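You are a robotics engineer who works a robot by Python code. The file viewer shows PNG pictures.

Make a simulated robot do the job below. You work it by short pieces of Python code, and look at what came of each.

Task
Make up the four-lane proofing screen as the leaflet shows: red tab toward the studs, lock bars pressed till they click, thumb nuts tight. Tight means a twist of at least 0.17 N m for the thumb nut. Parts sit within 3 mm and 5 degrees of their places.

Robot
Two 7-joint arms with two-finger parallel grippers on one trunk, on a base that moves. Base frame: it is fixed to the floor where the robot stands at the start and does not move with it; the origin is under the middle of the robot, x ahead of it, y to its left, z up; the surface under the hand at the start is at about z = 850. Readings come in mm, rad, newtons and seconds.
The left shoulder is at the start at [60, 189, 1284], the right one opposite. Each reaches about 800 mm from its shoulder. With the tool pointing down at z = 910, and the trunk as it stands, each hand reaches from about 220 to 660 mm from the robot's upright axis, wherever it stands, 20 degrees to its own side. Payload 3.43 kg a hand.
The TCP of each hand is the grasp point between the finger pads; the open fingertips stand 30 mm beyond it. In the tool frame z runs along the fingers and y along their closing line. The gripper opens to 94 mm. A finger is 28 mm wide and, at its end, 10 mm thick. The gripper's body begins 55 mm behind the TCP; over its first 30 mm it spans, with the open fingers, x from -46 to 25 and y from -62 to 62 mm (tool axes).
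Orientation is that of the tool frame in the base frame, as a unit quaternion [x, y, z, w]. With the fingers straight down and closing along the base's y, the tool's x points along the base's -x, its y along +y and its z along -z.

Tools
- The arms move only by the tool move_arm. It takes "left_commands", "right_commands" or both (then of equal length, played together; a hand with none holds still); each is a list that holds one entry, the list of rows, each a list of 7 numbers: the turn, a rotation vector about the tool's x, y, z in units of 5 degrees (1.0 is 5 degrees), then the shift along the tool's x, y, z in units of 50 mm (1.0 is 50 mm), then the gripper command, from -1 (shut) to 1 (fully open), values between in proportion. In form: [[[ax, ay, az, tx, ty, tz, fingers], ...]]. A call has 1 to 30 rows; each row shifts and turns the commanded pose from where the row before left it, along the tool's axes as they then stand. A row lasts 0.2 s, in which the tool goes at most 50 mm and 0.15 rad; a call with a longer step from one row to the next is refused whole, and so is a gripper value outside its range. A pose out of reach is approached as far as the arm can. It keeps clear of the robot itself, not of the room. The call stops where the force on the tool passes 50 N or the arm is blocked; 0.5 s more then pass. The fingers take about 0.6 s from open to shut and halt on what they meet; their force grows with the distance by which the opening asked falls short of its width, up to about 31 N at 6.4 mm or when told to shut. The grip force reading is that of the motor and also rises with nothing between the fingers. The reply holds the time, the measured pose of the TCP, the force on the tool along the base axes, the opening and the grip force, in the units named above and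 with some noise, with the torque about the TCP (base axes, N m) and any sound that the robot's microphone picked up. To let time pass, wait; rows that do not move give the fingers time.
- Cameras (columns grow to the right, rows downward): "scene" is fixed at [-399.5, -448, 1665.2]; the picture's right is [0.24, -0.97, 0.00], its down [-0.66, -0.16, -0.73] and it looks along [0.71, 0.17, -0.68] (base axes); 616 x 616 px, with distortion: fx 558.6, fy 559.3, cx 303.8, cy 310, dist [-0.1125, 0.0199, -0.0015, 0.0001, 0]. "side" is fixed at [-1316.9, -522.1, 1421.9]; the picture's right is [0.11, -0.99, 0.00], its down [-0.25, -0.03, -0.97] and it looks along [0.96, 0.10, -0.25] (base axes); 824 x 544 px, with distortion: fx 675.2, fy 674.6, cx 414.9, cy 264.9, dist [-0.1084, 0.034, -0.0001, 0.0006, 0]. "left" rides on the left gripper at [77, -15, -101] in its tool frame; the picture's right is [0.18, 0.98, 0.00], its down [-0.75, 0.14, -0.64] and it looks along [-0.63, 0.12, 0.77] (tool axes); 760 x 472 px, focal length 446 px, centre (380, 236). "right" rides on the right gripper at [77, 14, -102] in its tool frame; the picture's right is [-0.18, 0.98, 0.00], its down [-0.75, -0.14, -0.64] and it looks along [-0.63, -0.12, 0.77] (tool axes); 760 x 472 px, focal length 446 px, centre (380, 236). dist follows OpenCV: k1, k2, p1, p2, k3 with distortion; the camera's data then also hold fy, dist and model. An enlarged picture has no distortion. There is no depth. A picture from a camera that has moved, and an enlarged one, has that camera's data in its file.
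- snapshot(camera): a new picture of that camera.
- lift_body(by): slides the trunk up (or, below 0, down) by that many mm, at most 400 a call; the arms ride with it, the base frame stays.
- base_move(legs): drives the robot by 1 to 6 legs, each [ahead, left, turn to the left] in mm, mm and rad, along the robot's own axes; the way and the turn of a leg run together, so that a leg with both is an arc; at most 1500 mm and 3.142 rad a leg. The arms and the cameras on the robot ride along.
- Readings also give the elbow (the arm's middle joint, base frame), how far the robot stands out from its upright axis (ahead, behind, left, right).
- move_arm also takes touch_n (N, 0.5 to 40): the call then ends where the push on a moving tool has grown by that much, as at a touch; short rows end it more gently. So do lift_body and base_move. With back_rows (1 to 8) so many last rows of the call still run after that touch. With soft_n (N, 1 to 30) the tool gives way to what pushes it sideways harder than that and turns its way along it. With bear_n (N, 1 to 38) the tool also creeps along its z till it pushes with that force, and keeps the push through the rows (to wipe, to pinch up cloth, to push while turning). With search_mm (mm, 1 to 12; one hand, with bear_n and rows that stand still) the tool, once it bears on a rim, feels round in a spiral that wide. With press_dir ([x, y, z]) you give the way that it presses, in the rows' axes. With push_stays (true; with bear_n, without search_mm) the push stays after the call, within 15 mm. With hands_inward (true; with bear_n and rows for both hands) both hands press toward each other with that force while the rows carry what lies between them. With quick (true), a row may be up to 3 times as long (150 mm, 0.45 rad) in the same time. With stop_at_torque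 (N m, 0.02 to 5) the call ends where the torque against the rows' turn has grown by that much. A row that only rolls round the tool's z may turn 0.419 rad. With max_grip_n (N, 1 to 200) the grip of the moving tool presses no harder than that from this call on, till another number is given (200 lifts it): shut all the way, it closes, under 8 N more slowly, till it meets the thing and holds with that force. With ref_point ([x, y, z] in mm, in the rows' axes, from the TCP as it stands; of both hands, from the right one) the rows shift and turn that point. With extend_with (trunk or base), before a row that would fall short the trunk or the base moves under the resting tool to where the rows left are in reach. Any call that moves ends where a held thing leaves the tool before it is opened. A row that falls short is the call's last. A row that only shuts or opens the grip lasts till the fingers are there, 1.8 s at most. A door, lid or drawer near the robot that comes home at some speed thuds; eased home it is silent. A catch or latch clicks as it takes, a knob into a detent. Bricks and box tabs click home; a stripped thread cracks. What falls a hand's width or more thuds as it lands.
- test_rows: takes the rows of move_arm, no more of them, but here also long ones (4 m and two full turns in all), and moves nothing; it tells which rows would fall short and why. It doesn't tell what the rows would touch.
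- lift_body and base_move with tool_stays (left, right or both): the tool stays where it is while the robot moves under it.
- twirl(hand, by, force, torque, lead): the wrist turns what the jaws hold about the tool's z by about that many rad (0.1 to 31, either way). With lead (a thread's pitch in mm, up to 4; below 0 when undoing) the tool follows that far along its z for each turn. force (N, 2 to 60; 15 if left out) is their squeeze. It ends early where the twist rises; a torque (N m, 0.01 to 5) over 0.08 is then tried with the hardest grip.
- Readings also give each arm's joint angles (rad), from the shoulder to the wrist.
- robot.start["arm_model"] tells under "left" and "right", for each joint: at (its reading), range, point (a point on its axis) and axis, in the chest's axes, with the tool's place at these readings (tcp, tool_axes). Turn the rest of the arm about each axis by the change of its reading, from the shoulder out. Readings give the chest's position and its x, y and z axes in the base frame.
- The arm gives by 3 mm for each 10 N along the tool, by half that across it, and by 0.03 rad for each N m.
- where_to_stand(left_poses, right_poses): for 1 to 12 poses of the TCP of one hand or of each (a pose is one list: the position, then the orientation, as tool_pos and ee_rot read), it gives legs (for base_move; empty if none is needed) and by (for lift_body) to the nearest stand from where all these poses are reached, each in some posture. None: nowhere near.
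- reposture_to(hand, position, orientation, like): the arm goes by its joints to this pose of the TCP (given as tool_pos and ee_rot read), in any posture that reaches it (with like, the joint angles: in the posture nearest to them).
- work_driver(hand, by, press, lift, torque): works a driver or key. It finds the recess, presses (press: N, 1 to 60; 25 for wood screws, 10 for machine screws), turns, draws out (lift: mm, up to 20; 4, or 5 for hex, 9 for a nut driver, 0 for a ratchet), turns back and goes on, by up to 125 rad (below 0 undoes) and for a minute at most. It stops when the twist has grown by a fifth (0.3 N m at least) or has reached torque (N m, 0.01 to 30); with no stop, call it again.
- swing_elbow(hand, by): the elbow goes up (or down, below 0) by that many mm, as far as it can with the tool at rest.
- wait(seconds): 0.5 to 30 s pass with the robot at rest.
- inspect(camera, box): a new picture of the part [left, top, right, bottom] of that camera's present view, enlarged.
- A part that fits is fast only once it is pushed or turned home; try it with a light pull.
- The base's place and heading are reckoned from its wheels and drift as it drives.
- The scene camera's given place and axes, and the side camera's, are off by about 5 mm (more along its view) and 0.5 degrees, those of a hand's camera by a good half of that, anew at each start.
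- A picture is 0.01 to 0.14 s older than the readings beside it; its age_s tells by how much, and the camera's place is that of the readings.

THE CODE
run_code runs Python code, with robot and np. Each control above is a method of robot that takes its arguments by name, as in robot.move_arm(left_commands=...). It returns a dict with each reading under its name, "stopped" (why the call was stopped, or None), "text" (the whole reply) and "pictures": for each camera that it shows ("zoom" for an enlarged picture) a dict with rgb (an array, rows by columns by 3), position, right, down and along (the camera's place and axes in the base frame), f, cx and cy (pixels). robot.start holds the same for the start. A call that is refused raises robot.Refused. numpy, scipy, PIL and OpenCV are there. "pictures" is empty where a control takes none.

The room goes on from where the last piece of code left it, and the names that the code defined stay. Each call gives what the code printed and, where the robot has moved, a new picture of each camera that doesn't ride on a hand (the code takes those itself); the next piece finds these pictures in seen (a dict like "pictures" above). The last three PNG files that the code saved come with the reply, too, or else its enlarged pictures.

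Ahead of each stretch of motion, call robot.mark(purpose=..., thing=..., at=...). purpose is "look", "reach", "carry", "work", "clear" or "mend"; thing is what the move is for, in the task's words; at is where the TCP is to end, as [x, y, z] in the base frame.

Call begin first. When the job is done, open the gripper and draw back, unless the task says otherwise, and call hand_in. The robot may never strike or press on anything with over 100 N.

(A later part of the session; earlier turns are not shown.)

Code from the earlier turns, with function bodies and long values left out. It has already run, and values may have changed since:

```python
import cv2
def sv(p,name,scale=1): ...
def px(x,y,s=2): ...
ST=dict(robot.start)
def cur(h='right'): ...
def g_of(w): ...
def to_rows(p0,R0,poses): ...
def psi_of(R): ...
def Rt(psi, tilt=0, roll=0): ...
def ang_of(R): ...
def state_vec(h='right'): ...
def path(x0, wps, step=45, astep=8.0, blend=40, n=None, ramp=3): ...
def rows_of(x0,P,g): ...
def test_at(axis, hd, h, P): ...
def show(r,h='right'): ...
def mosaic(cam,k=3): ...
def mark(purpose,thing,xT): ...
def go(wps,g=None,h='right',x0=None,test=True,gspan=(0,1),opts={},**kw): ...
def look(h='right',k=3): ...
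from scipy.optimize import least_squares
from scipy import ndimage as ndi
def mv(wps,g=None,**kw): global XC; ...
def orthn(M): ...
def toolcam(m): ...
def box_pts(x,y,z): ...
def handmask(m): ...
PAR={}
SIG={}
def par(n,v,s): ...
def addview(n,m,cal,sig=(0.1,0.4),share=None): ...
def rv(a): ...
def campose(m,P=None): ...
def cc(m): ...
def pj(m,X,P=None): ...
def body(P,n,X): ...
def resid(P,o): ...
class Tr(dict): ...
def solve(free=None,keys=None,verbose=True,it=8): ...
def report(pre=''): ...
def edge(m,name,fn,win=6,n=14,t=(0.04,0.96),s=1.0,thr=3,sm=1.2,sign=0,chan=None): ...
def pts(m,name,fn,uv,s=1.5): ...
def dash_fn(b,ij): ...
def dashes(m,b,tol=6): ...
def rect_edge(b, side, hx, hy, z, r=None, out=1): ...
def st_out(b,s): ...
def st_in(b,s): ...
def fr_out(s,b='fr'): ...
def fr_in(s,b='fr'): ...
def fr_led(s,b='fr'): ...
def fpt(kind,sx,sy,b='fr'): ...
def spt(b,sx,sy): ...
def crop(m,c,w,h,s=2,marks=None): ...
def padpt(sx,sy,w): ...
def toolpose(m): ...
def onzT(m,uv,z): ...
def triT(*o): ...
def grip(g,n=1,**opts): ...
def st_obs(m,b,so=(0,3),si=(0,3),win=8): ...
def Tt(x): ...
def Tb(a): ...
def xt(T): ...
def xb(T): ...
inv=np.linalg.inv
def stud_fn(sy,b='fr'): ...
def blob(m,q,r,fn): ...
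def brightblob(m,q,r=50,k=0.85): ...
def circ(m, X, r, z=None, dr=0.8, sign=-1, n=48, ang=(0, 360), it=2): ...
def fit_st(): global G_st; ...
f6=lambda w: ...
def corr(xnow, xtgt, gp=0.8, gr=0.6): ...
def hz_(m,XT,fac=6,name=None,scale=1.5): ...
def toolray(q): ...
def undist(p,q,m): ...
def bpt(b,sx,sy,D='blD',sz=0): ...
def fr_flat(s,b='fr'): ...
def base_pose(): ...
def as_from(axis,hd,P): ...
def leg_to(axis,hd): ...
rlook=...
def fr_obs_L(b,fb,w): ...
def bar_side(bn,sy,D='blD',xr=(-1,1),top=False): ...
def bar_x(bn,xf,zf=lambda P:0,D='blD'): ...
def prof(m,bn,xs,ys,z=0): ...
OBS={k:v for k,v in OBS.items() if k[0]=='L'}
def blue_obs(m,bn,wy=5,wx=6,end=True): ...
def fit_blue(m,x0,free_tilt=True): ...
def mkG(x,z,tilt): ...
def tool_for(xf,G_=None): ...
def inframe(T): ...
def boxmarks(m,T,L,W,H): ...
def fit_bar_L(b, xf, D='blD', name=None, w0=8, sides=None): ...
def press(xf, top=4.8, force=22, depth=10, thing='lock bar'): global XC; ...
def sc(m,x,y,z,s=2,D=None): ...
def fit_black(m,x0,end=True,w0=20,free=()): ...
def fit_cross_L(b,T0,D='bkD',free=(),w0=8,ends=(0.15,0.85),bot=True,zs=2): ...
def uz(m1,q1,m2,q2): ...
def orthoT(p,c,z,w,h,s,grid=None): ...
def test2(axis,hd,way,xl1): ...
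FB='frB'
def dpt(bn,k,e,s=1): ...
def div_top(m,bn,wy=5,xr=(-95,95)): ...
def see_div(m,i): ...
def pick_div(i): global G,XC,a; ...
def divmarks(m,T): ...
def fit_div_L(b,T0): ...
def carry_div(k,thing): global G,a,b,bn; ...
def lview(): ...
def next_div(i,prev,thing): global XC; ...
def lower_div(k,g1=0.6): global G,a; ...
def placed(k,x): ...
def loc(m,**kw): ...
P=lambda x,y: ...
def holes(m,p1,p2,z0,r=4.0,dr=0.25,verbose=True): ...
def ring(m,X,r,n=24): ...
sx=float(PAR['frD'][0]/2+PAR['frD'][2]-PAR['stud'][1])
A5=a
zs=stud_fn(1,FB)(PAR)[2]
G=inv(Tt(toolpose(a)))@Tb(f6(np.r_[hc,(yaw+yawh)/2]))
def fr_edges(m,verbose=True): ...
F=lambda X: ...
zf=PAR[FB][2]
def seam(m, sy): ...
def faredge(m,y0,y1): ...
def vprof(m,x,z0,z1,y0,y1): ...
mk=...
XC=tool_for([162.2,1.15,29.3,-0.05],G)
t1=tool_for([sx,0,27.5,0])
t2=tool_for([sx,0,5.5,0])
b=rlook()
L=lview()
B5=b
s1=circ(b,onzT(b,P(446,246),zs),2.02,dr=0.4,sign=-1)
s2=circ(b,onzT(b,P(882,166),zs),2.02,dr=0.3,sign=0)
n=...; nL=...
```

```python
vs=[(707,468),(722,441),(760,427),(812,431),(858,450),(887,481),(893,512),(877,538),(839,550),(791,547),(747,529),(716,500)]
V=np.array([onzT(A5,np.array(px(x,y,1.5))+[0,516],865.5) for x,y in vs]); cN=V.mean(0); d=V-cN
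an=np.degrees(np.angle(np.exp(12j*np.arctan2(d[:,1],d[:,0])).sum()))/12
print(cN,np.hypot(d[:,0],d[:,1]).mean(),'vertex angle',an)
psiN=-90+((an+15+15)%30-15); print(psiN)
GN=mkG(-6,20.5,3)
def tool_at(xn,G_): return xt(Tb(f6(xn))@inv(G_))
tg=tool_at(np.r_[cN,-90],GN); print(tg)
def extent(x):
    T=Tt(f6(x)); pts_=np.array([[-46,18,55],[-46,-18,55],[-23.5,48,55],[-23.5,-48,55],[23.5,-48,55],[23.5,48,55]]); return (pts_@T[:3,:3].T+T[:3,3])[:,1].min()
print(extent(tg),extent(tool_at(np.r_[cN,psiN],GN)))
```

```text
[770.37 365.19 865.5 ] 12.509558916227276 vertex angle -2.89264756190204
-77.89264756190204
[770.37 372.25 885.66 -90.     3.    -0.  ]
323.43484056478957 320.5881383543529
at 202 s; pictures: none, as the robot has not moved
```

```python
def extent(x):
    T=Tt(f6(x)); p_=np.array([[-46,18,-55],[-46,-18,-55],[-23.5,48,-55],[-23.5,-48,-55],[23.5,-48,-55],[23.5,48,-55]]); return (p_@T[:3,:3].T+T[:3,3])[:,1].min()
GN=mkG(-6,20.5,4)
tg=tool_at(np.r_[cN,psiN],GN); hov=tg+[0,9,34,0,0,0]; print(tg,extent(tg),extent(hov))
XC=toolpose(B5); 
wps=[np.r_[XC[:2],945,XC[3:]],np.r_[hov[0]-12,hov[1]+18,945,hov[3:]],hov]
PP=path(XC,wps,step=35,blend=25); print([round(extent(x)) for x in PP])
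print(robot.test_rows(right_commands=[rows_of(XC,PP,g_of(48))])['text'])
mark('clear','brass tongue',wps[0])
r=grip(g_of(48))
mark('reach','thumb nut',tg)
r=mv(wps,step=35,blend=25)
a=rlook(); print(toolpose(a)); sv(a['rgb'],'a.png',0.6)
L=lview(); zz=hz_(L,np.array([690,450,880.]),3,'z1.png')
```

```text
[768.81 372.44 885.53 -77.89   4.    -0.  ] 327.54470219998507 336.54470219998507
[462, 462, 449, 437, 425, 415, 406, 397, 390, 378, 367, 355, 342, 337]
every row is in reach
stop: None | x [671.83 509.89 894.3   -0.65   0.05   0.1 ] w 47.5 gf 0.0 F [ 0.3  -0.56  0.4 ] M [-0.01 -0.    0.01] t 202.5
   right joints allow a turn about the tool's z of: [2.269, -3.665]
stop: None | x [767.67 381.28 918.4  -78.17   3.95   0.11] w 47.5 gf 0.0 F [-0.71 -0.02  0.5 ] M [ 0.   -0.01  0.02] t 205.7
   right joints allow a turn about the tool's z of: [1.222, -4.712]
   meas-cmd [-1.14 -0.15 -1.13 -0.28 -0.05  0.11]
[767.08 381.27 918.33 -78.18   4.02   0.19]
at 206 s; pictures: scene, side, a.png, z1.png
```

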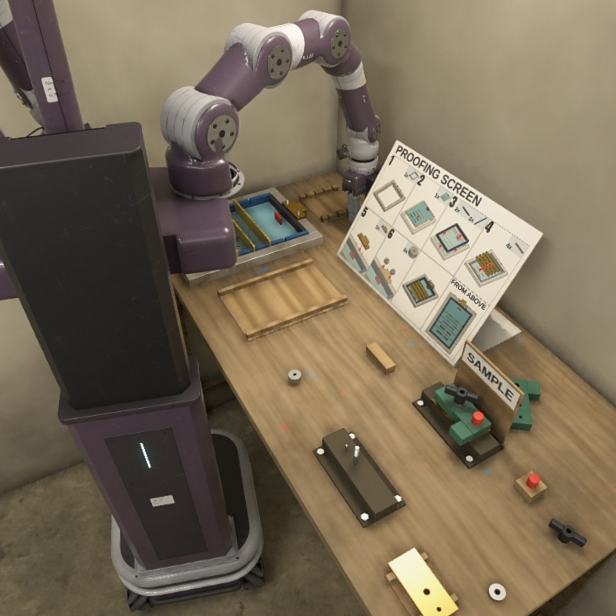

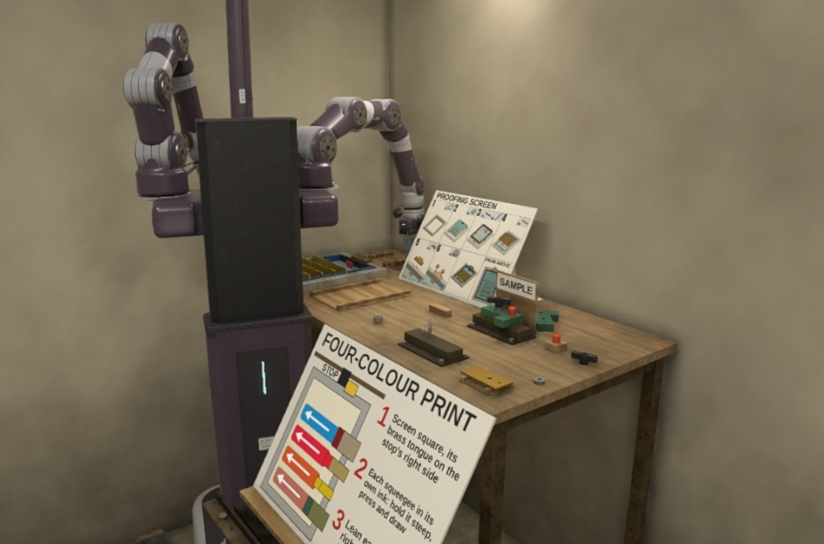

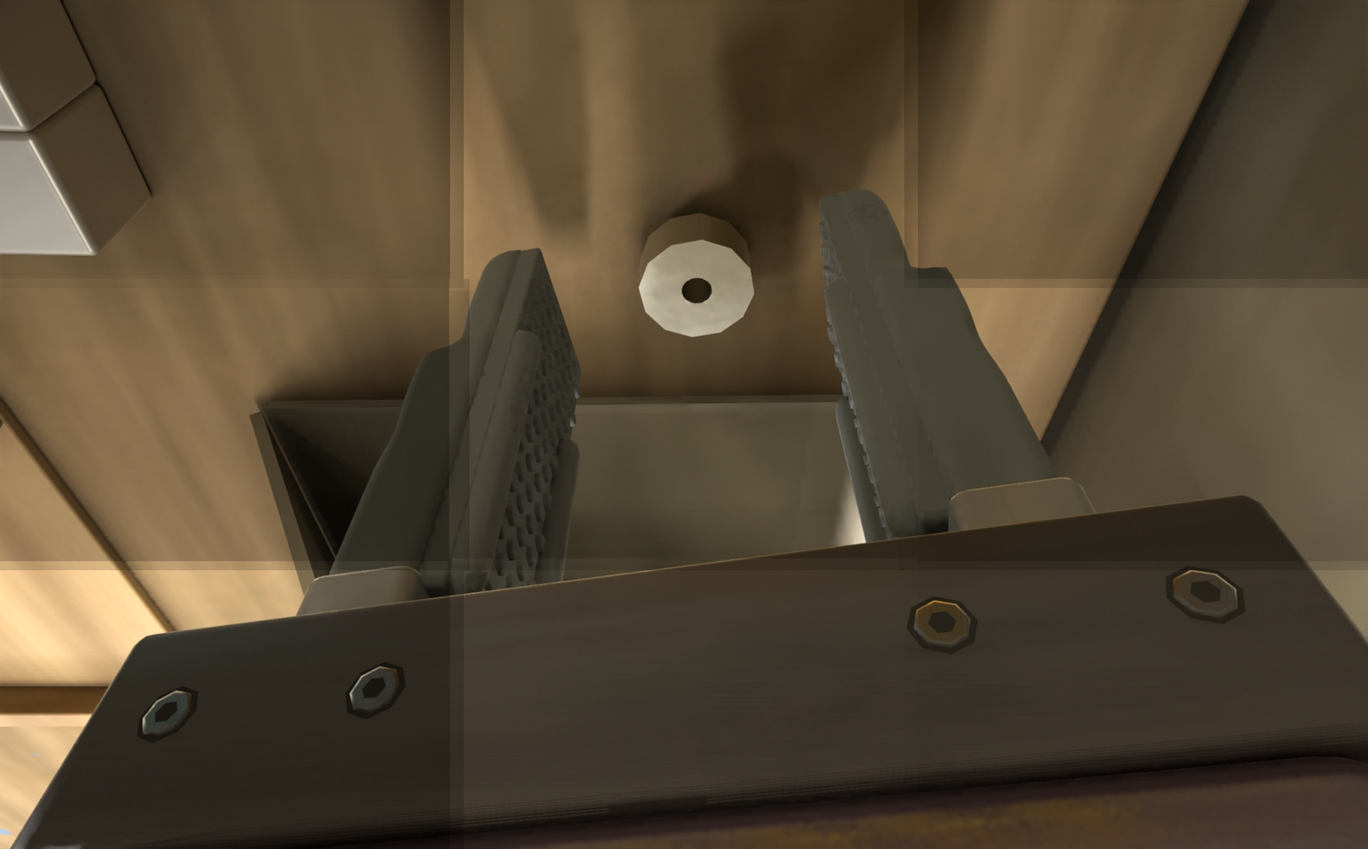

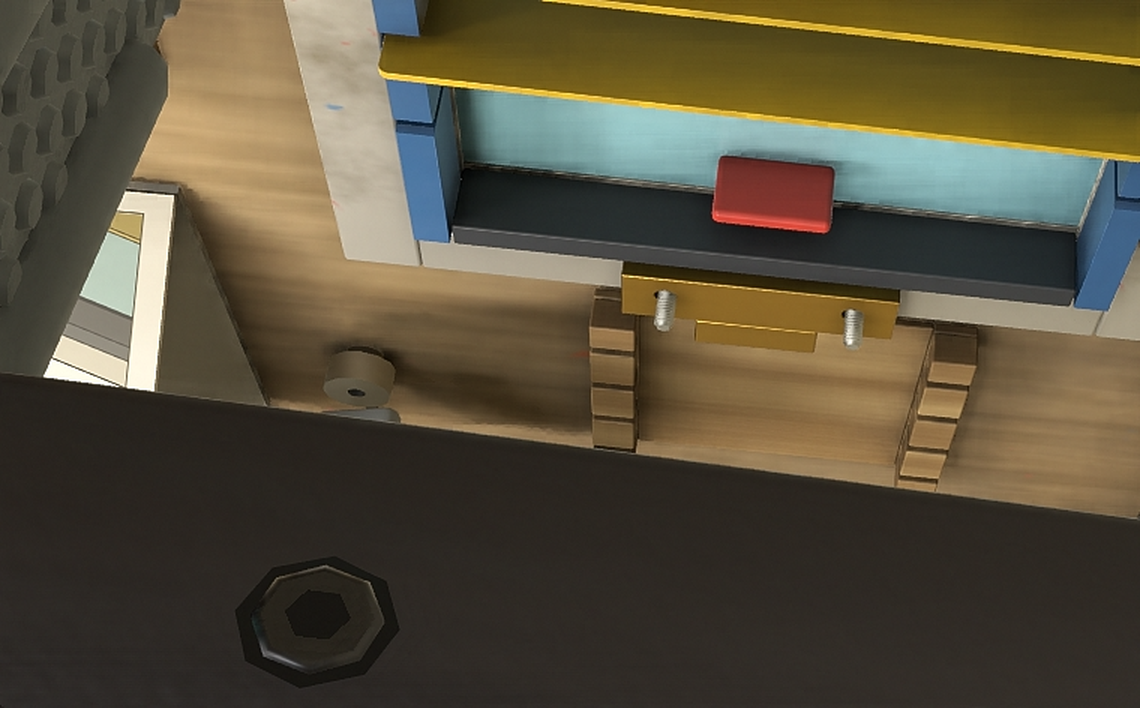

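```python
def nutfit(m,X,R=12.5,an=0.,it=3,use=None,win=0.9):
    # level 12-gon top face: centre, circumradius, vertex angle
    X=np.array(X,float)
    for _ in range(it):
        E=[];K=[]
        for k in range(12):
            th=np.radians(an+15+30*k); n=np.array([np.cos(th),np.sin(th),0]); t=np.array([-n[1],n[0],0])
            if use is not None and not use(np.degrees(th)): continue
            for s in (-1.8,0,1.8):
                rr=R*np.cos(np.pi/12)+np.arange(-win-.3,win+.3,0.02)
                Gd=X+rr[:,None,None]*n+(s+np.linspace(-.5,.5,5))[None,:,None]*t
                q=pj(m,Gd).astype(np.float32); pr=cv2.remap(m['rgb'].astype(np.float32),q[...,0],q[...,1],cv2.INTER_LINEAR).mean(1)
                g=np.linalg.norm(ndi.gaussian_filter1d(pr,7,axis=0,order=1),axis=1)[15:-15]
                E.append((rr[15+g.argmax()]*n+s*t)[:2]); K.append(k)
        E=np.array(E);K=np.array(K)
        f=lambda p:((E-p[:2])*np.c_[np.cos(np.radians(p[3]+15+30*K)),np.sin(np.radians(p[3]+15+30*K))]).sum(1)-p[2]*np.cos(np.pi/12)
        s=least_squares(f,[0,0,R,an],loss='cauchy',f_scale=0.05); X[:2]+=s.x[:2]; R,an=s.x[2:]; win=min(win,0.5)
    return X,R,an,np.median(np.abs(s.fun))
print('A5',nutfit(A5,cN,12.5,an))
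for z in (863.5,865.5,867.5):
    n=circ(a,onzT(a,P(696.5,290.5),z),3.15,dr=0.4,sign=1); print(n[1:],nutfit(a,n[1],12.4,an))
print(triT((A5,pj(A5,cN)),(a,n[0])))
print('corner',F(onzT(a,P(95,254),zf)),F(onzT(a,P(151,194),850.4)))
print('panel',[onzT(a,P(*q),850.4) for q in ((258,401),(400,400),(580,398),(835,395))])
sv(crop(a,n[0],320,320,3),'c1.png')
```

```text
A5 (array([770.55, 365.01, 865.5 ]), np.float64(12.53853953487952), np.float64(-3.074473741531804), np.float64(0.019473583964471075))
(array([769.61, 362.47, 863.5 ]), np.float64(3.299354311418153), np.float64(0.01715957700287296)) (array([769.6 , 362.45, 863.5 ]), np.float64(12.789464079861606), np.float64(-3.03741214518258), np.float64(0.018103494937391496))
(array([769.52, 363.84, 865.5 ]), np.float64(3.253278196255192), np.float64(0.017102037931681968)) (array([769.51, 363.81, 865.5 ]), np.float64(12.61550049054983), np.float64(-3.003711830765779), np.float64(0.015239386253151466))
(array([769.43, 365.2 , 867.5 ]), np.float64(3.2082530211345546), np.float64(0.014824686940800635)) (array([769.42, 365.17, 867.5 ]), np.float64(12.444182119717034), np.float64(-3.0675822879398256), np.float64(0.015758552241376123))
(array([769.54, 365.37, 866.67]), [0.62, 0.62])
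corner [ 171.84 -134.87    0.  ] [ 172.6  -134.02  -22.7 ]
panel [array([653.94, 317.04, 850.4 ]), array([691.78, 317.67, 850.4 ]), array([740.  , 318.74, 850.4 ]), array([808.61, 320.33, 850.4 ])]
at 206 s; pictures: c1.png
```

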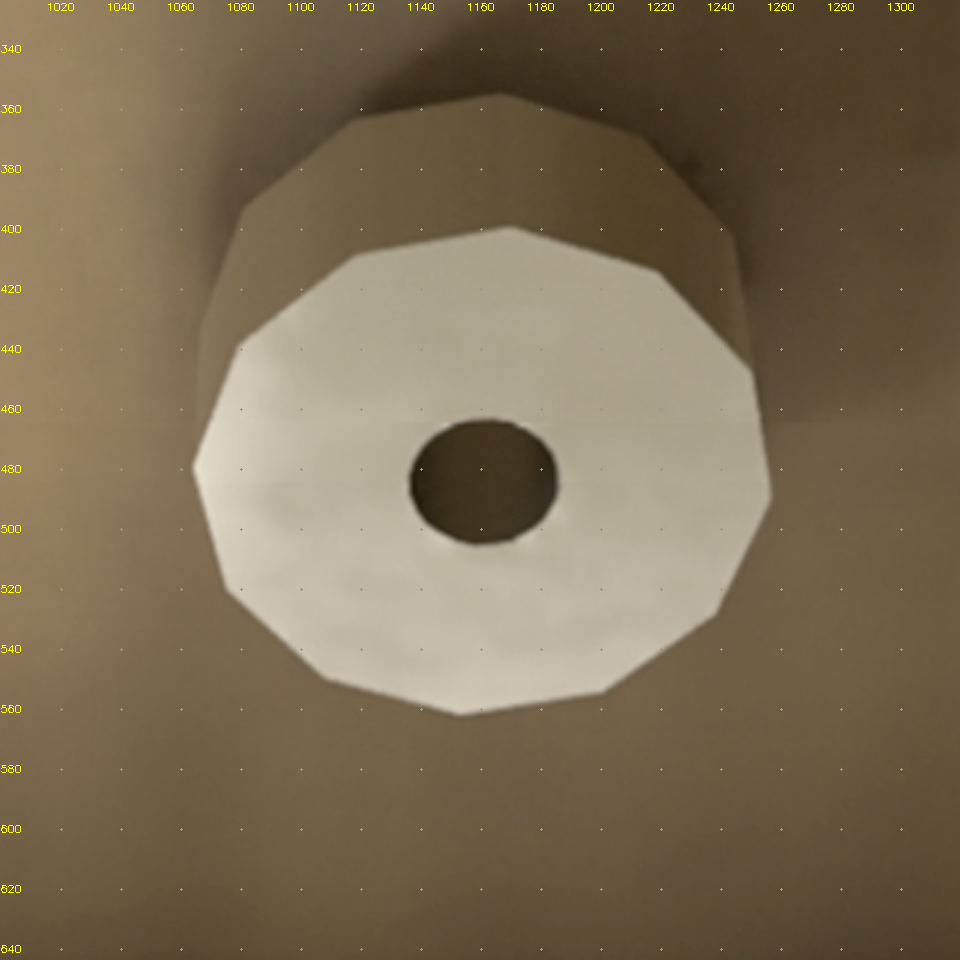

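```python
GN=mkG(-6,20.0,4)
cN=np.array([769.45,364.7,866.8]); tg=tool_at(np.r_[cN,-78.0],GN); print(tg,extent(tg))
XC=corr(toolpose(a),tg,0.9,0.6)
r=mv([tg+[0,1,14,0,0,0],tg],blend=8,opts=dict(touch_n=3))
b=rlook(); print(toolpose(b)); sv(b['rgb'],'a.png',0.6)
for z in (865,867):
    n=circ(b,np.r_[cN[:2],z],3.2,dr=1.5,sign=1,it=3); nf=nutfit(b,n[1],12.45,an); print(nf,(inv(Tt(toolpose(b)))@np.r_[nf[0],1])[:3])
L=lview(); zz=hz_(L,np.array([770,360,860.]),6,'z1.png')
```

```text
[767.92 371.92 886.33 -78.     4.    -0.  ] 327.0444038288172
stop: None | x [768.46 370.7  886.5  -78.08   4.     0.01] w 47.5 gf 0.1 F [ 0.14  0.15 -0.2 ] M [ 0.01 -0.01  0.01] t 207.5
   right joints allow a turn about the tool's z of: [1.222, -4.712]
   meas-cmd [ 0.54 -1.22  0.17 -0.08 -0.    0.01]
[768.76 371.72 886.49 -78.07   3.95   0.06]
(array([771.02, 363.74, 865.  ]), np.float64(12.633376786485112), np.float64(-2.9945476084922427), np.float64(0.002743549454303995)) [-6.78  0.58 22.01]
(array([770.9, 365.3, 867. ]), np.float64(12.411802994292659), np.float64(-3.0877635076356778), np.float64(0.002998753090175832)) [-5.36  0.79 19.91]
at 207 s; pictures: scene, side, a.png, z1.png
```

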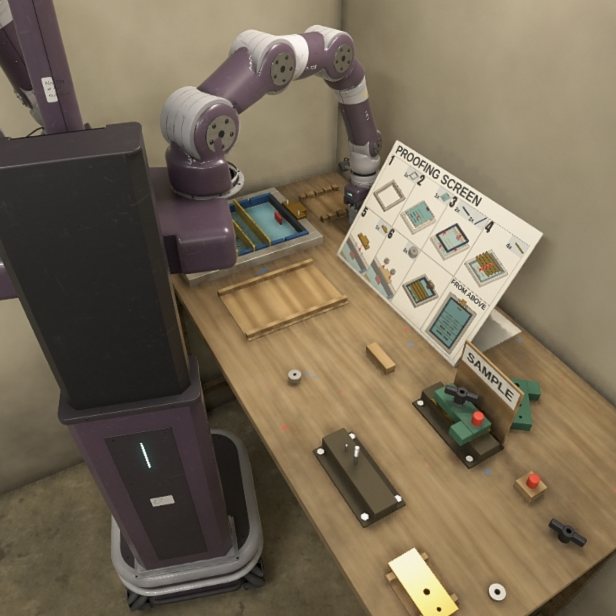

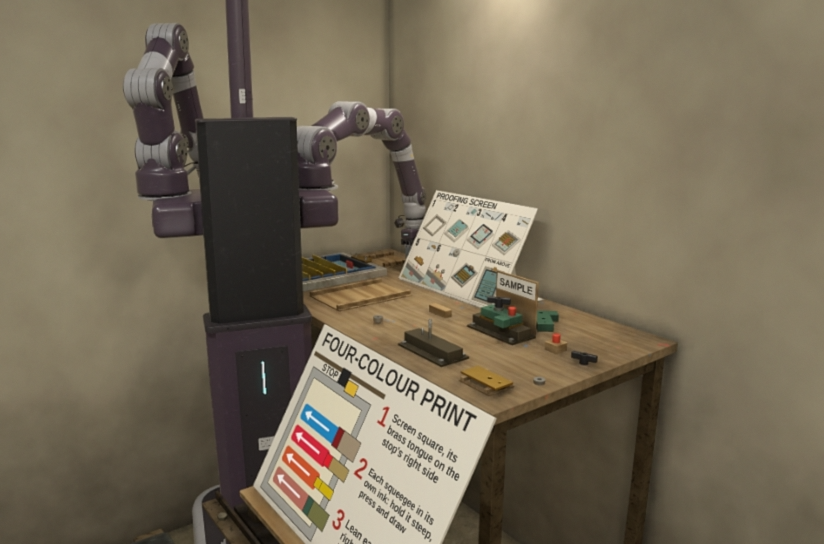

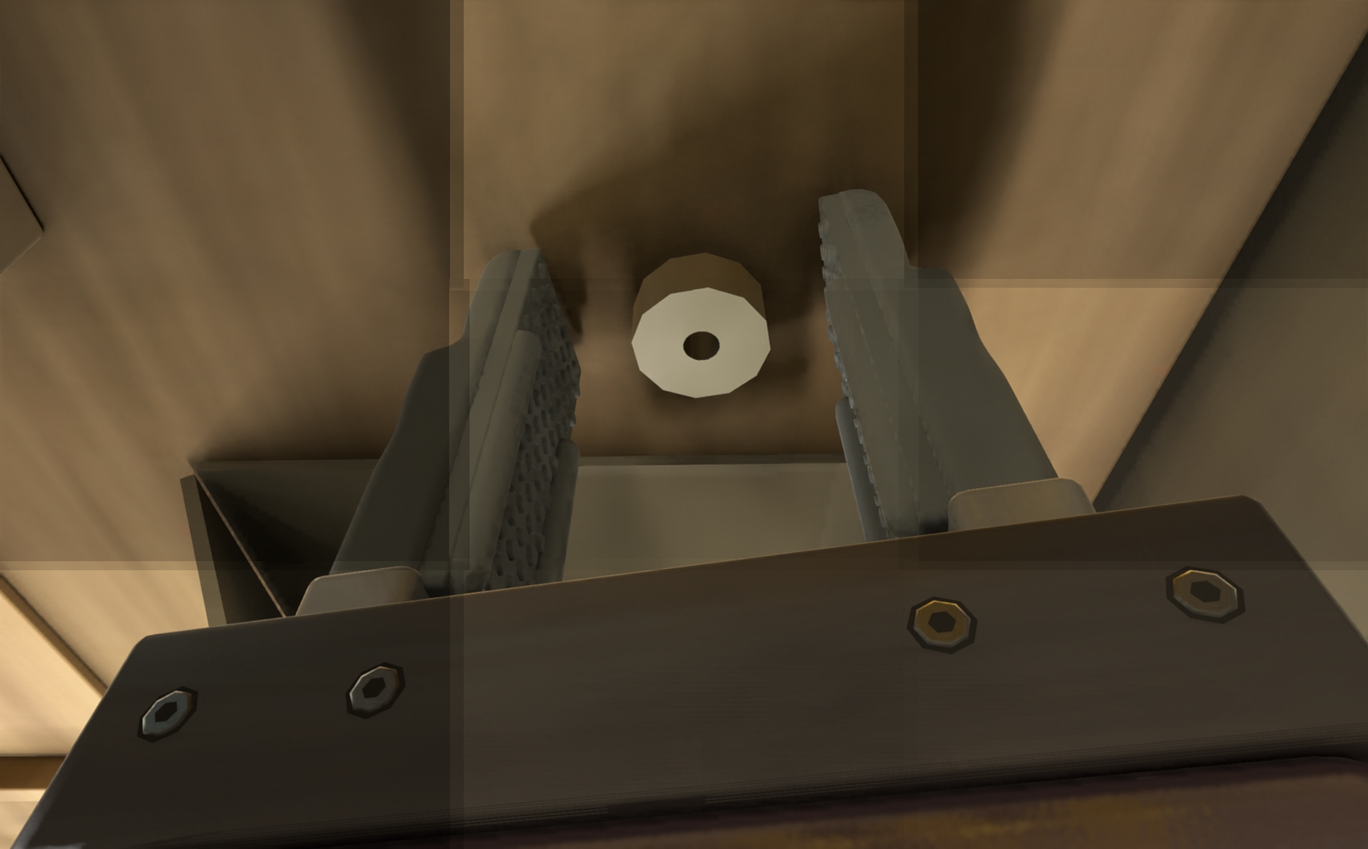

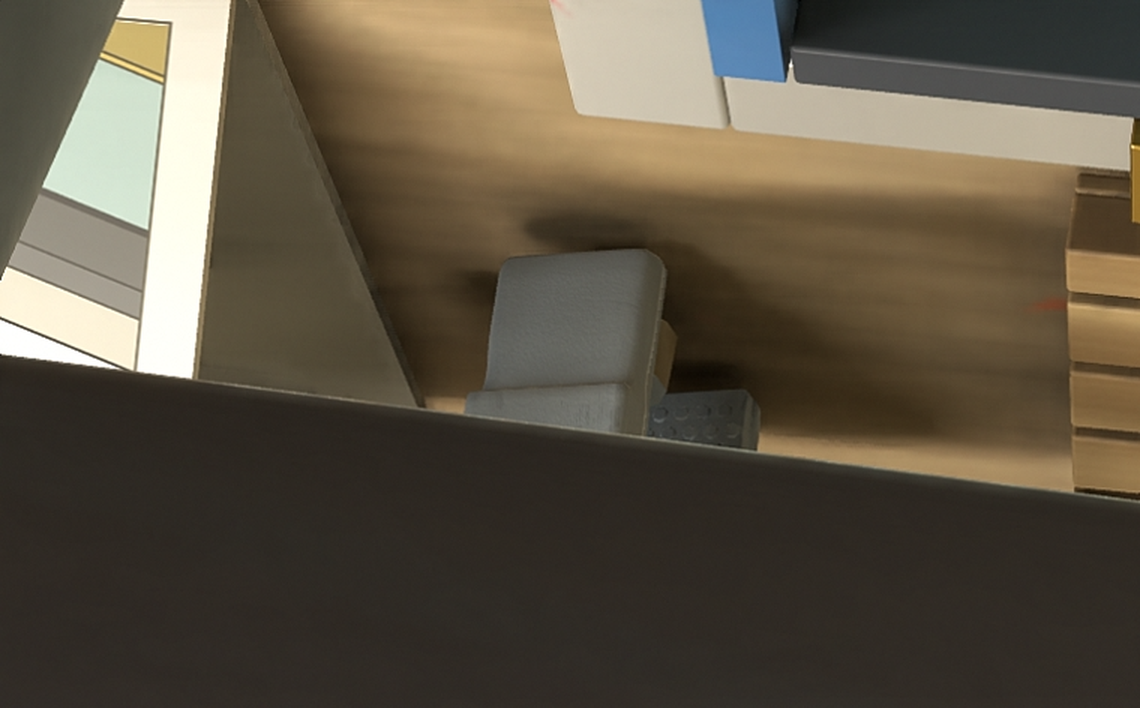

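```python
r=grip(-1)
c=rlook(); print(toolpose(c))
n=circ(c,np.r_[cN[:2],867],3.2,dr=1.5,sign=1,it=3); print(n[1:])
sv(np.hstack([crop(b,n[0],400,400,1.7),crop(c,n[0],400,400,1.7)]),'c1.png')
```

```text
stop: None | x [768.19 370.26 886.1  -77.92   4.31  -0.08] w 22.5 gf 30.5 F [ 0.21 -0.06  0.2 ] M [ 0.01  0.01 -0.05] t 208.4
   right joints allow a turn about the tool's z of: [1.222, -4.712]
[768.21 371.22 886.35 -78.07   4.35  -0.03]
(array([769.81, 364.38, 867.  ]), np.float64(3.228250583168497), np.float64(0.0016531154123473613))
at 208 s; pictures: scene, side, c1.png
```

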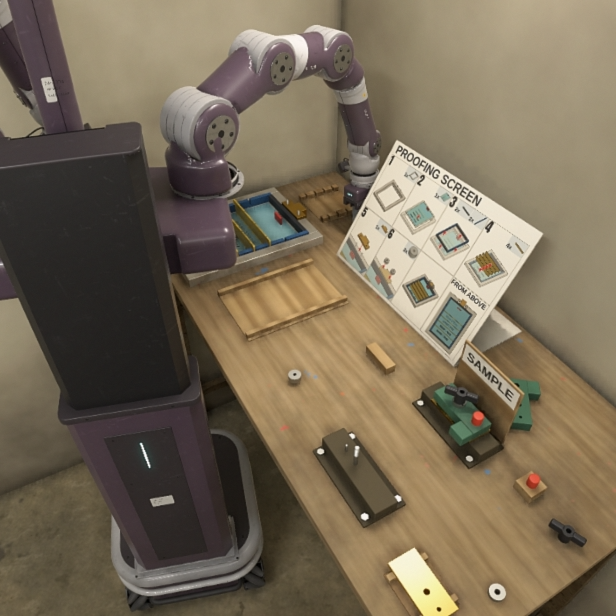

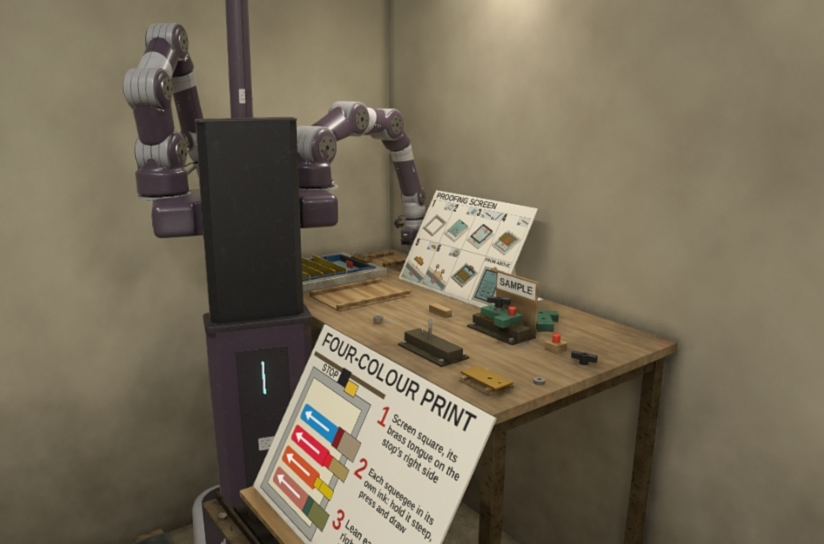

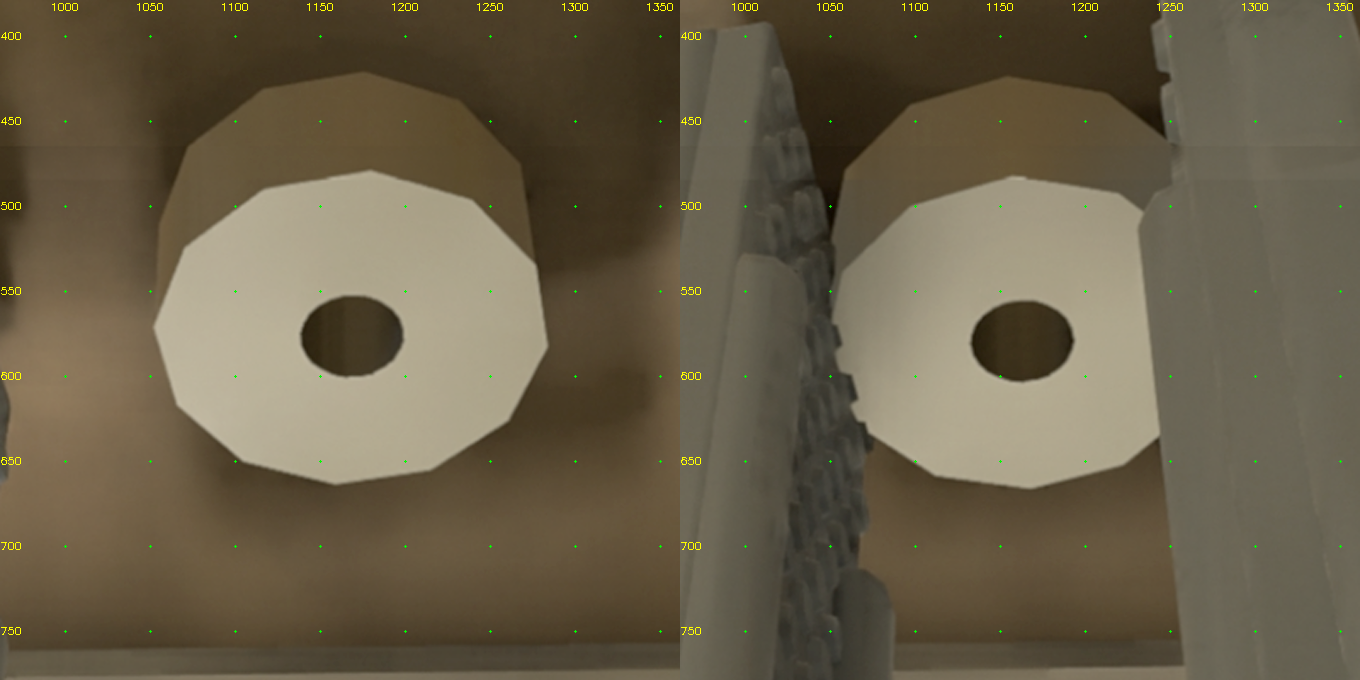

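```python
def nut6(m,x0,R=12.43,H=11.3,rh=3.2,freeH=False,top=range(12),bot=(),it=3,win=0.7,draw=None):
    # x0: [u,v,z,yaw,roll,pitch] of top centre; vertex 0 along its x
    x=f6(x0).copy()
    def model(H):
        S=[]
        for zz_,ks in((0,top),(-H,bot)):
            for k in ks:
                th=np.radians(15+30*k); n=np.array([np.cos(th),np.sin(th),0]); t=np.array([-n[1],n[0],0])
                for s in(-2,0,2): S.append((R*np.cos(np.pi/12)*n+s*t+[0,0,zz_],n,t))
        for th in np.radians(np.arange(0,360,20)):
            n=np.array([np.cos(th),np.sin(th),0]); S.append((rh*n,n,np.array([-n[1],n[0],0])*0.3))
        return [np.array(q) for q in zip(*S)]
    im=m['rgb'].astype(np.float32)
    for _ in range(it):
        T=Tb(x); W=lambda p,T:p@T[:3,:3].T+T[:3,3]
        p,n,t=model(H); rr=np.arange(-win-.3,win+.3,0.02)
        Gd=p[:,None,None]+rr[None,:,None,None]*n[:,None,None]+np.linspace(-.5,.5,5)[None,None,:,None]*t[:,None,None]
        q=pj(m,W(Gd,T)).astype(np.float32); sh=q.shape
        pr=cv2.remap(im,q[...,0].reshape(sh[0],-1),q[...,1].reshape(sh[0],-1),cv2.INTER_LINEAR).reshape(*sh[:3],3).mean(2)
        g=np.linalg.norm(ndi.gaussian_filter1d(pr,7,axis=1,order=1),axis=2)[:,15:-15]
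        ob=pj(m,W(p+rr[15+g.argmax(1)][:,None]*n,T))
        def f(y):
            T=Tb(y[:6]); p,n,t=model(y[6] if freeH else H); A=pj(m,W(p,T)); d=pj(m,W(p+t,T))-A; d/=np.linalg.norm(d,axis=1)[:,None]
            return np.r_[(ob-A)[:,0]*d[:,1]-(ob-A)[:,1]*d[:,0],(y[4:6]*20 if freeH else [0,0]),(y[6]-H)*(0 if freeH else 1)]
        s=least_squares(f,np.r_[x,H],loss='cauchy',f_scale=0.3); x=s.x[:6]; H=s.x[6]; win=0.4
    if draw: sv(crop(m,pj(m,x[:3]),340,340,3,pj(m,W(model(H)[0],Tb(x)))),draw)
    return x,H,np.median(np.abs(s.fun))
xb_,HN,e=nut6(b,[770.9,365.3,867,-3.05],freeH=True,bot=(1,2,3,4)); print(xb_,HN,e)
print(nut6(b,xb_,H=HN,bot=(1,2,3,4)))
xc_,_,e=nut6(c,[769.8,364.4,867,3.5],H=HN,top=(2,3,4,7,8,9),bot=(1,2,3,4),draw='c1.png'); print(xc_,e)
Gn=inv(Tt(toolpose(c)))@Tb(xc_); print(Gn.round(3))
```

```text
[770.91 365.18 866.84  -3.07  -0.     0.  ] 10.923259049051609 0.1267144016836847
(array([770.91, 365.18, 866.84,  -3.07,  -0.03,   0.14]), np.float64(10.923259049051609), np.float64(0.03545174180864623))
[769.81 364.45 867.12   4.37  -0.21   0.54] 0.1174230381308643
[[-0.13  0.99 -0.07 -5.47]
 [ 0.99  0.13  0.01  0.16]
 [ 0.02 -0.07 -1.   19.7 ]
 [ 0.    0.    0.    1.  ]]
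at 208 s; pictures: c1.png
```

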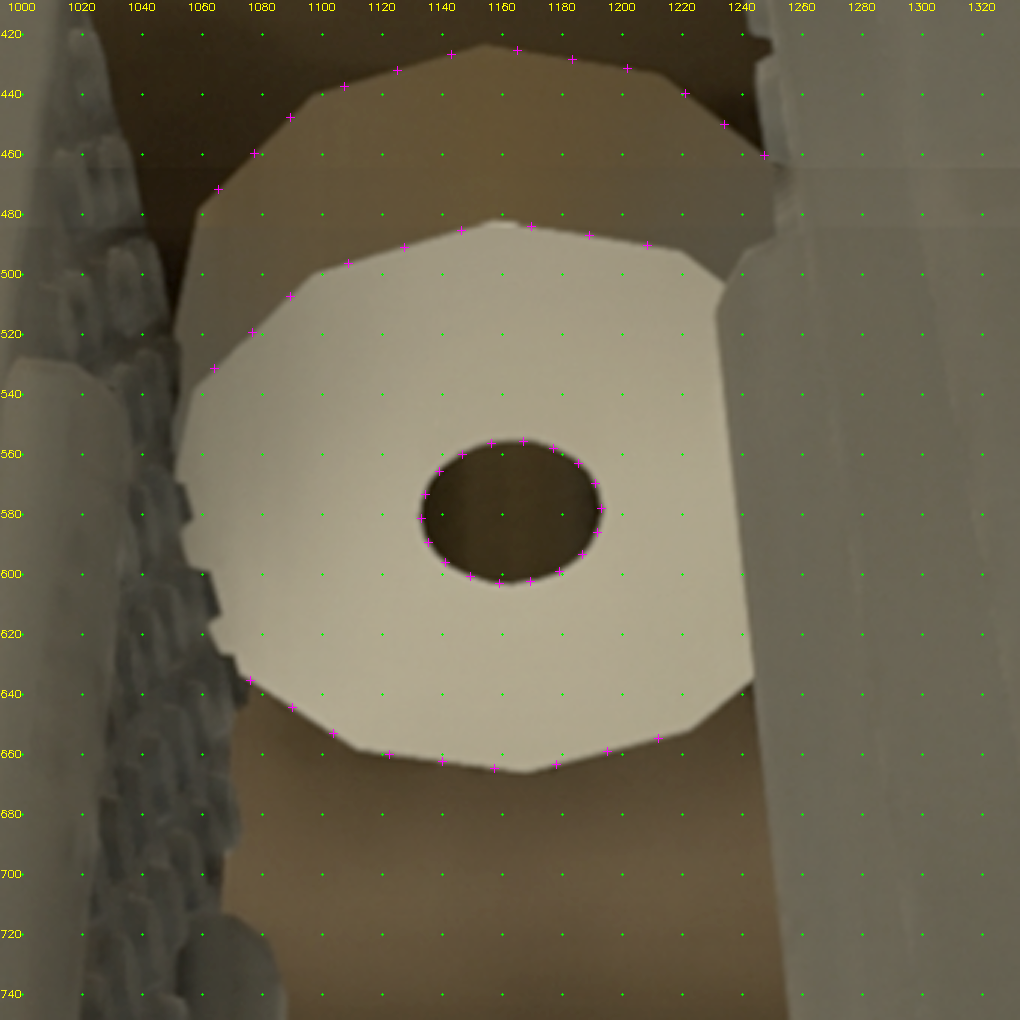

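```python
SP=stud_fn(1,FB)(PAR); SM=stud_fn(-1,FB)(PAR)
def nut_tool(S,gap,psi,G_=None):
    # tool pose that puts the nut's foot gap above stud tip S, upright, with the tool at heading psi
    G_=Gn if G_ is None else G_
    y=0.
    for _ in range(3):
        x=tool_at(np.r_[S[:2],S[2]+16+gap,y],G_); y+=(psi-x[3]+180)%360-180
    x[3]=psi; return x
hov=nut_tool(SP,23,30); print(hov)
wps=[XC+[0,14,40,0,0,0],np.r_[XC[0]-22,XC[1]+50,hov[2]+2,-66,hov[4:]],hov]
PP=path(XC,wps,step=35,blend=30); print([round(extent(x)) for x in PP])
mark('carry','thumb nut',nut_tool(SP,-2,30))
r=mv(wps,step=35,blend=30)
a=rlook(); print(toolpose(a)); sv(a['rgb'],'a.png',0.6)
L=lview(); zz=hz_(L,np.array([642,525,895.]),6,'z1.png')
```

```text
[636.9  537.49 949.77  30.     4.21  -0.59]
[331, 339, 360, 376, 389, 397, 403, 411, 420, 429, 440, 451, 458, 465, 473, 479, 482]
stop: None | x [637.94 538.36 951.    29.94   3.95  -0.71] w 22.5 gf 30.7 F [-0.62 -0.38  0.4 ] M [ 0.02 -0.01  0.01] t 212.4
   right joints allow a turn about the tool's z of: [2.793, -3.142]
   meas-cmd [ 1.04  0.86  1.23 -0.06 -0.25 -0.12]
[638.47 537.38 950.2   29.75   4.01  -0.65]
at 212 s; pictures: scene, side, a.png, z1.png
```

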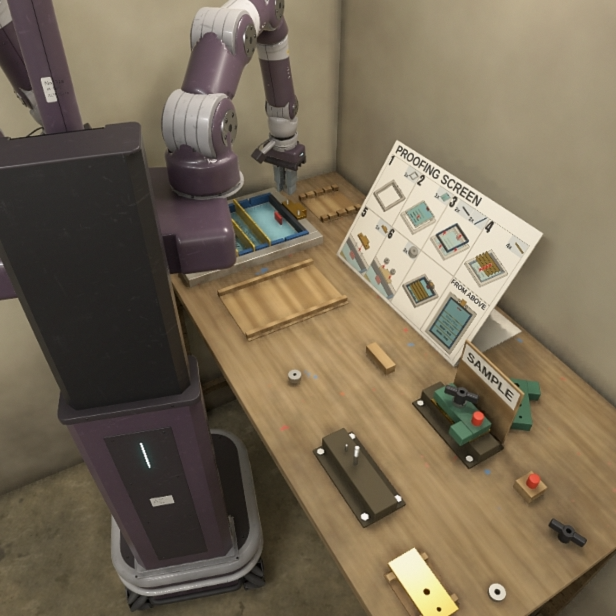

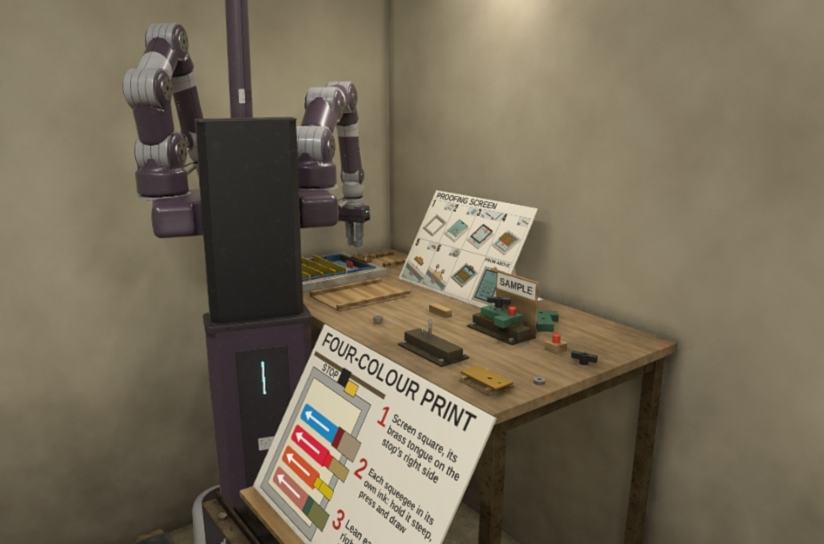

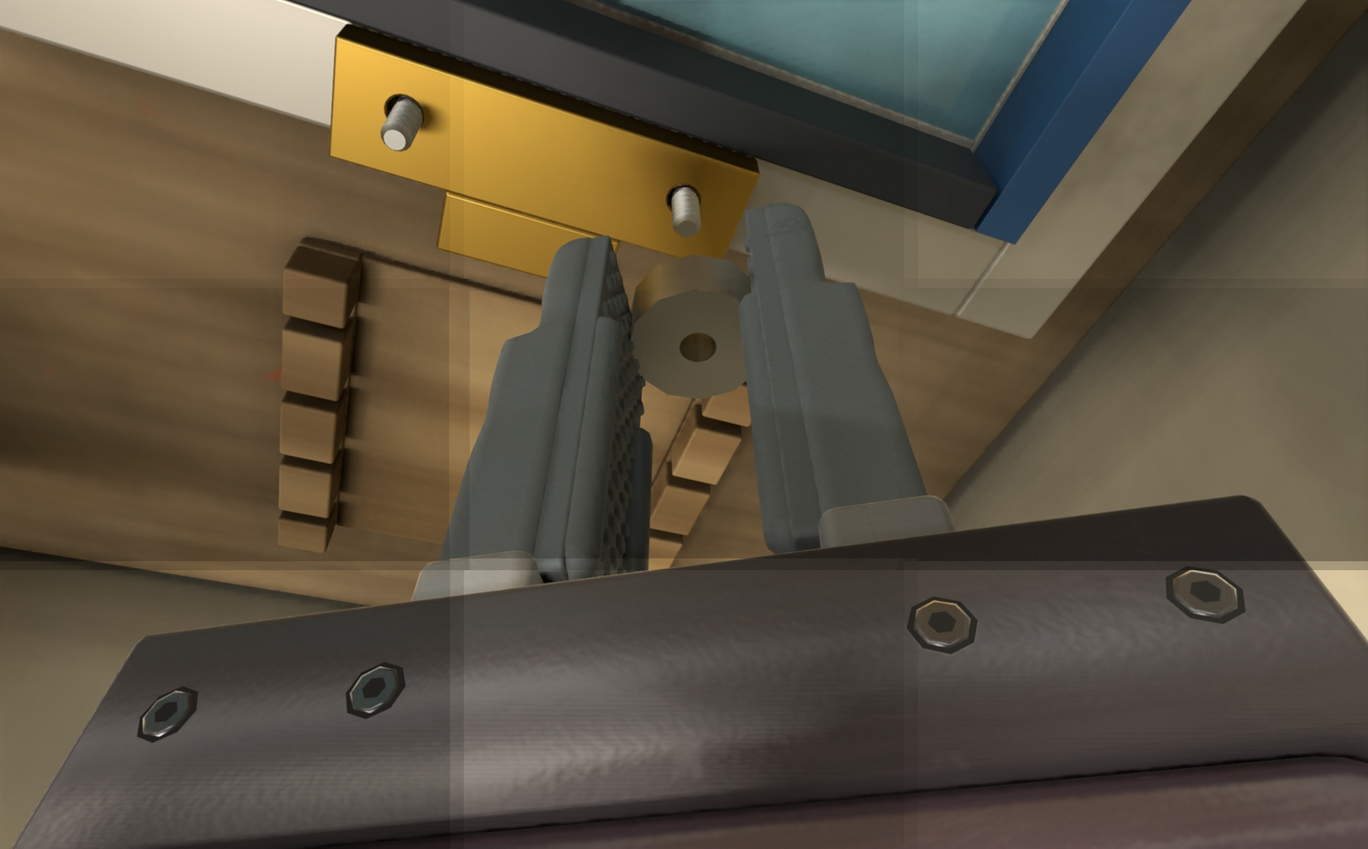

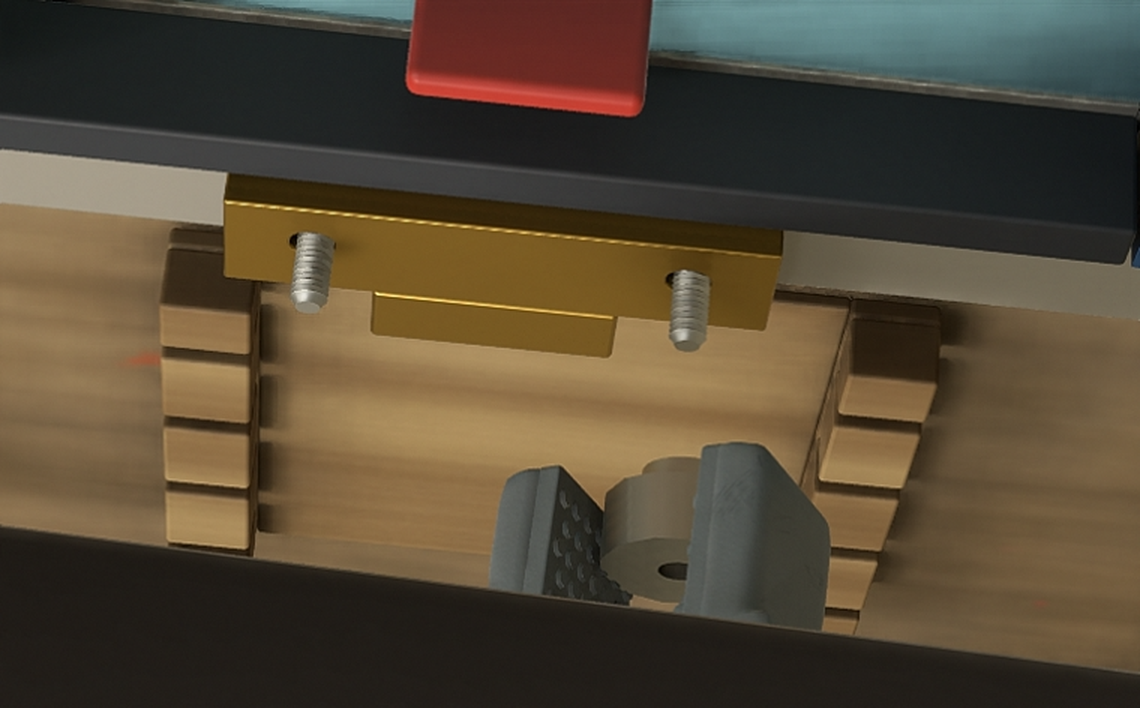

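```python
def own(m): return [k for k in OBS if OBS[k]['view']==m['name']]
s1=circ(a,onzT(a,P(396,140),zs),2.02,dr=0.4,sign=-1); s2=circ(a,onzT(a,P(687,228.5),zs),2.02,dr=0.3,sign=0)
print(s1[1:],s2[1:])
SIG[a['vp']][:]=[0.12]*3+[2.0]*3
pts(a,'stud-1',stud_fn(-1,FB),s1[0],0.5); pts(a,'stud1',stud_fn(1,FB),s2[0],0.7)
solve(free=[a['vp']],keys=own(a))
edge(a,'fo1',fr_out(1,FB),win=8); print(faredge(a,-105,-60),faredge(a,85,105))
for k in own(a): print(k,np.round(resid(PAR,OBS[k]),1))
def nut_in(m,draw=None):
    x0=xb(Tt(toolpose(m))@Gn); x,_,e=nut6(m,x0,H=HN,top=TOPK,bot=BOTK,draw=draw); return x,e
TOPK=(2,3,4,7,8,9); BOTK=(1,2,3,4)
xn,e=nut_in(a); print(xn,e,xb(Tt(toolpose(a))@Gn),SP)
im=np.hstack([crop(a,s1[0],140,140,4,ring(a,SM,2.02,12)),crop(a,s2[0],140,140,4,ring(a,SP,2.02,12))]); sv(im,'c1.png')
# thread pitch as drawn
zs_=np.arange(zs-10.5,zs-1.5,0.02); c0=campose(a)[0]; d=(c0-SP)[:2]; d/=np.linalg.norm(d)
for S in (SP,SM):
    d=(c0-S)[:2]; d/=np.linalg.norm(d)
    X=np.c_[np.tile(S[:2]+3*d,(len(zs_),1)),zs_]; q=pj(a,X).astype(np.float32); pr=cv2.remap(a['rgb'].astype(np.float32),q[None,:,0],q[None,:,1],cv2.INTER_CUBIC)[0].mean(1); pr-=ndi.gaussian_filter1d(pr,50)
    ps=np.arange(0.6,2.5,0.01); print('pitch',ps[np.argmax([abs((pr*np.exp(2j*np.pi*zs_/p)).sum()) for p in ps])])
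```

```text
(array([642.9 , 479.96, 891.53]), np.float64(2.02261067500282), np.float64(0.018179356193892326)) (array([643.51, 540.08, 891.53]), np.float64(2.0363153307933546), np.float64(0.022331971342075985))
v_R108 [-0.01 -0.03  0.05  1.32 -0.33  0.21] +- [0.12 0.12 0.08 0.37 0.36 0.3 ]
173.9000000000009 173.85000000000088
R108:stud-1 [-0.1  0.2]
R108:stud1 [ 0.1 -0.4]
R108:fo1 [2.8 2.8 2.8 3.  2.7 3.  3.  3.  3.  3.  3.3 3.3 3.2 3.5]
[643.77 542.45 930.34 112.53   0.4   -0.14] 0.22768979971188663 [643.64 542.39 930.56 112.3    0.22  -0.02] [642.69 541.26 891.53]
pitch 2.3200000000000016
pitch 2.4900000000000015
at 212 s; pictures: c1.png
```

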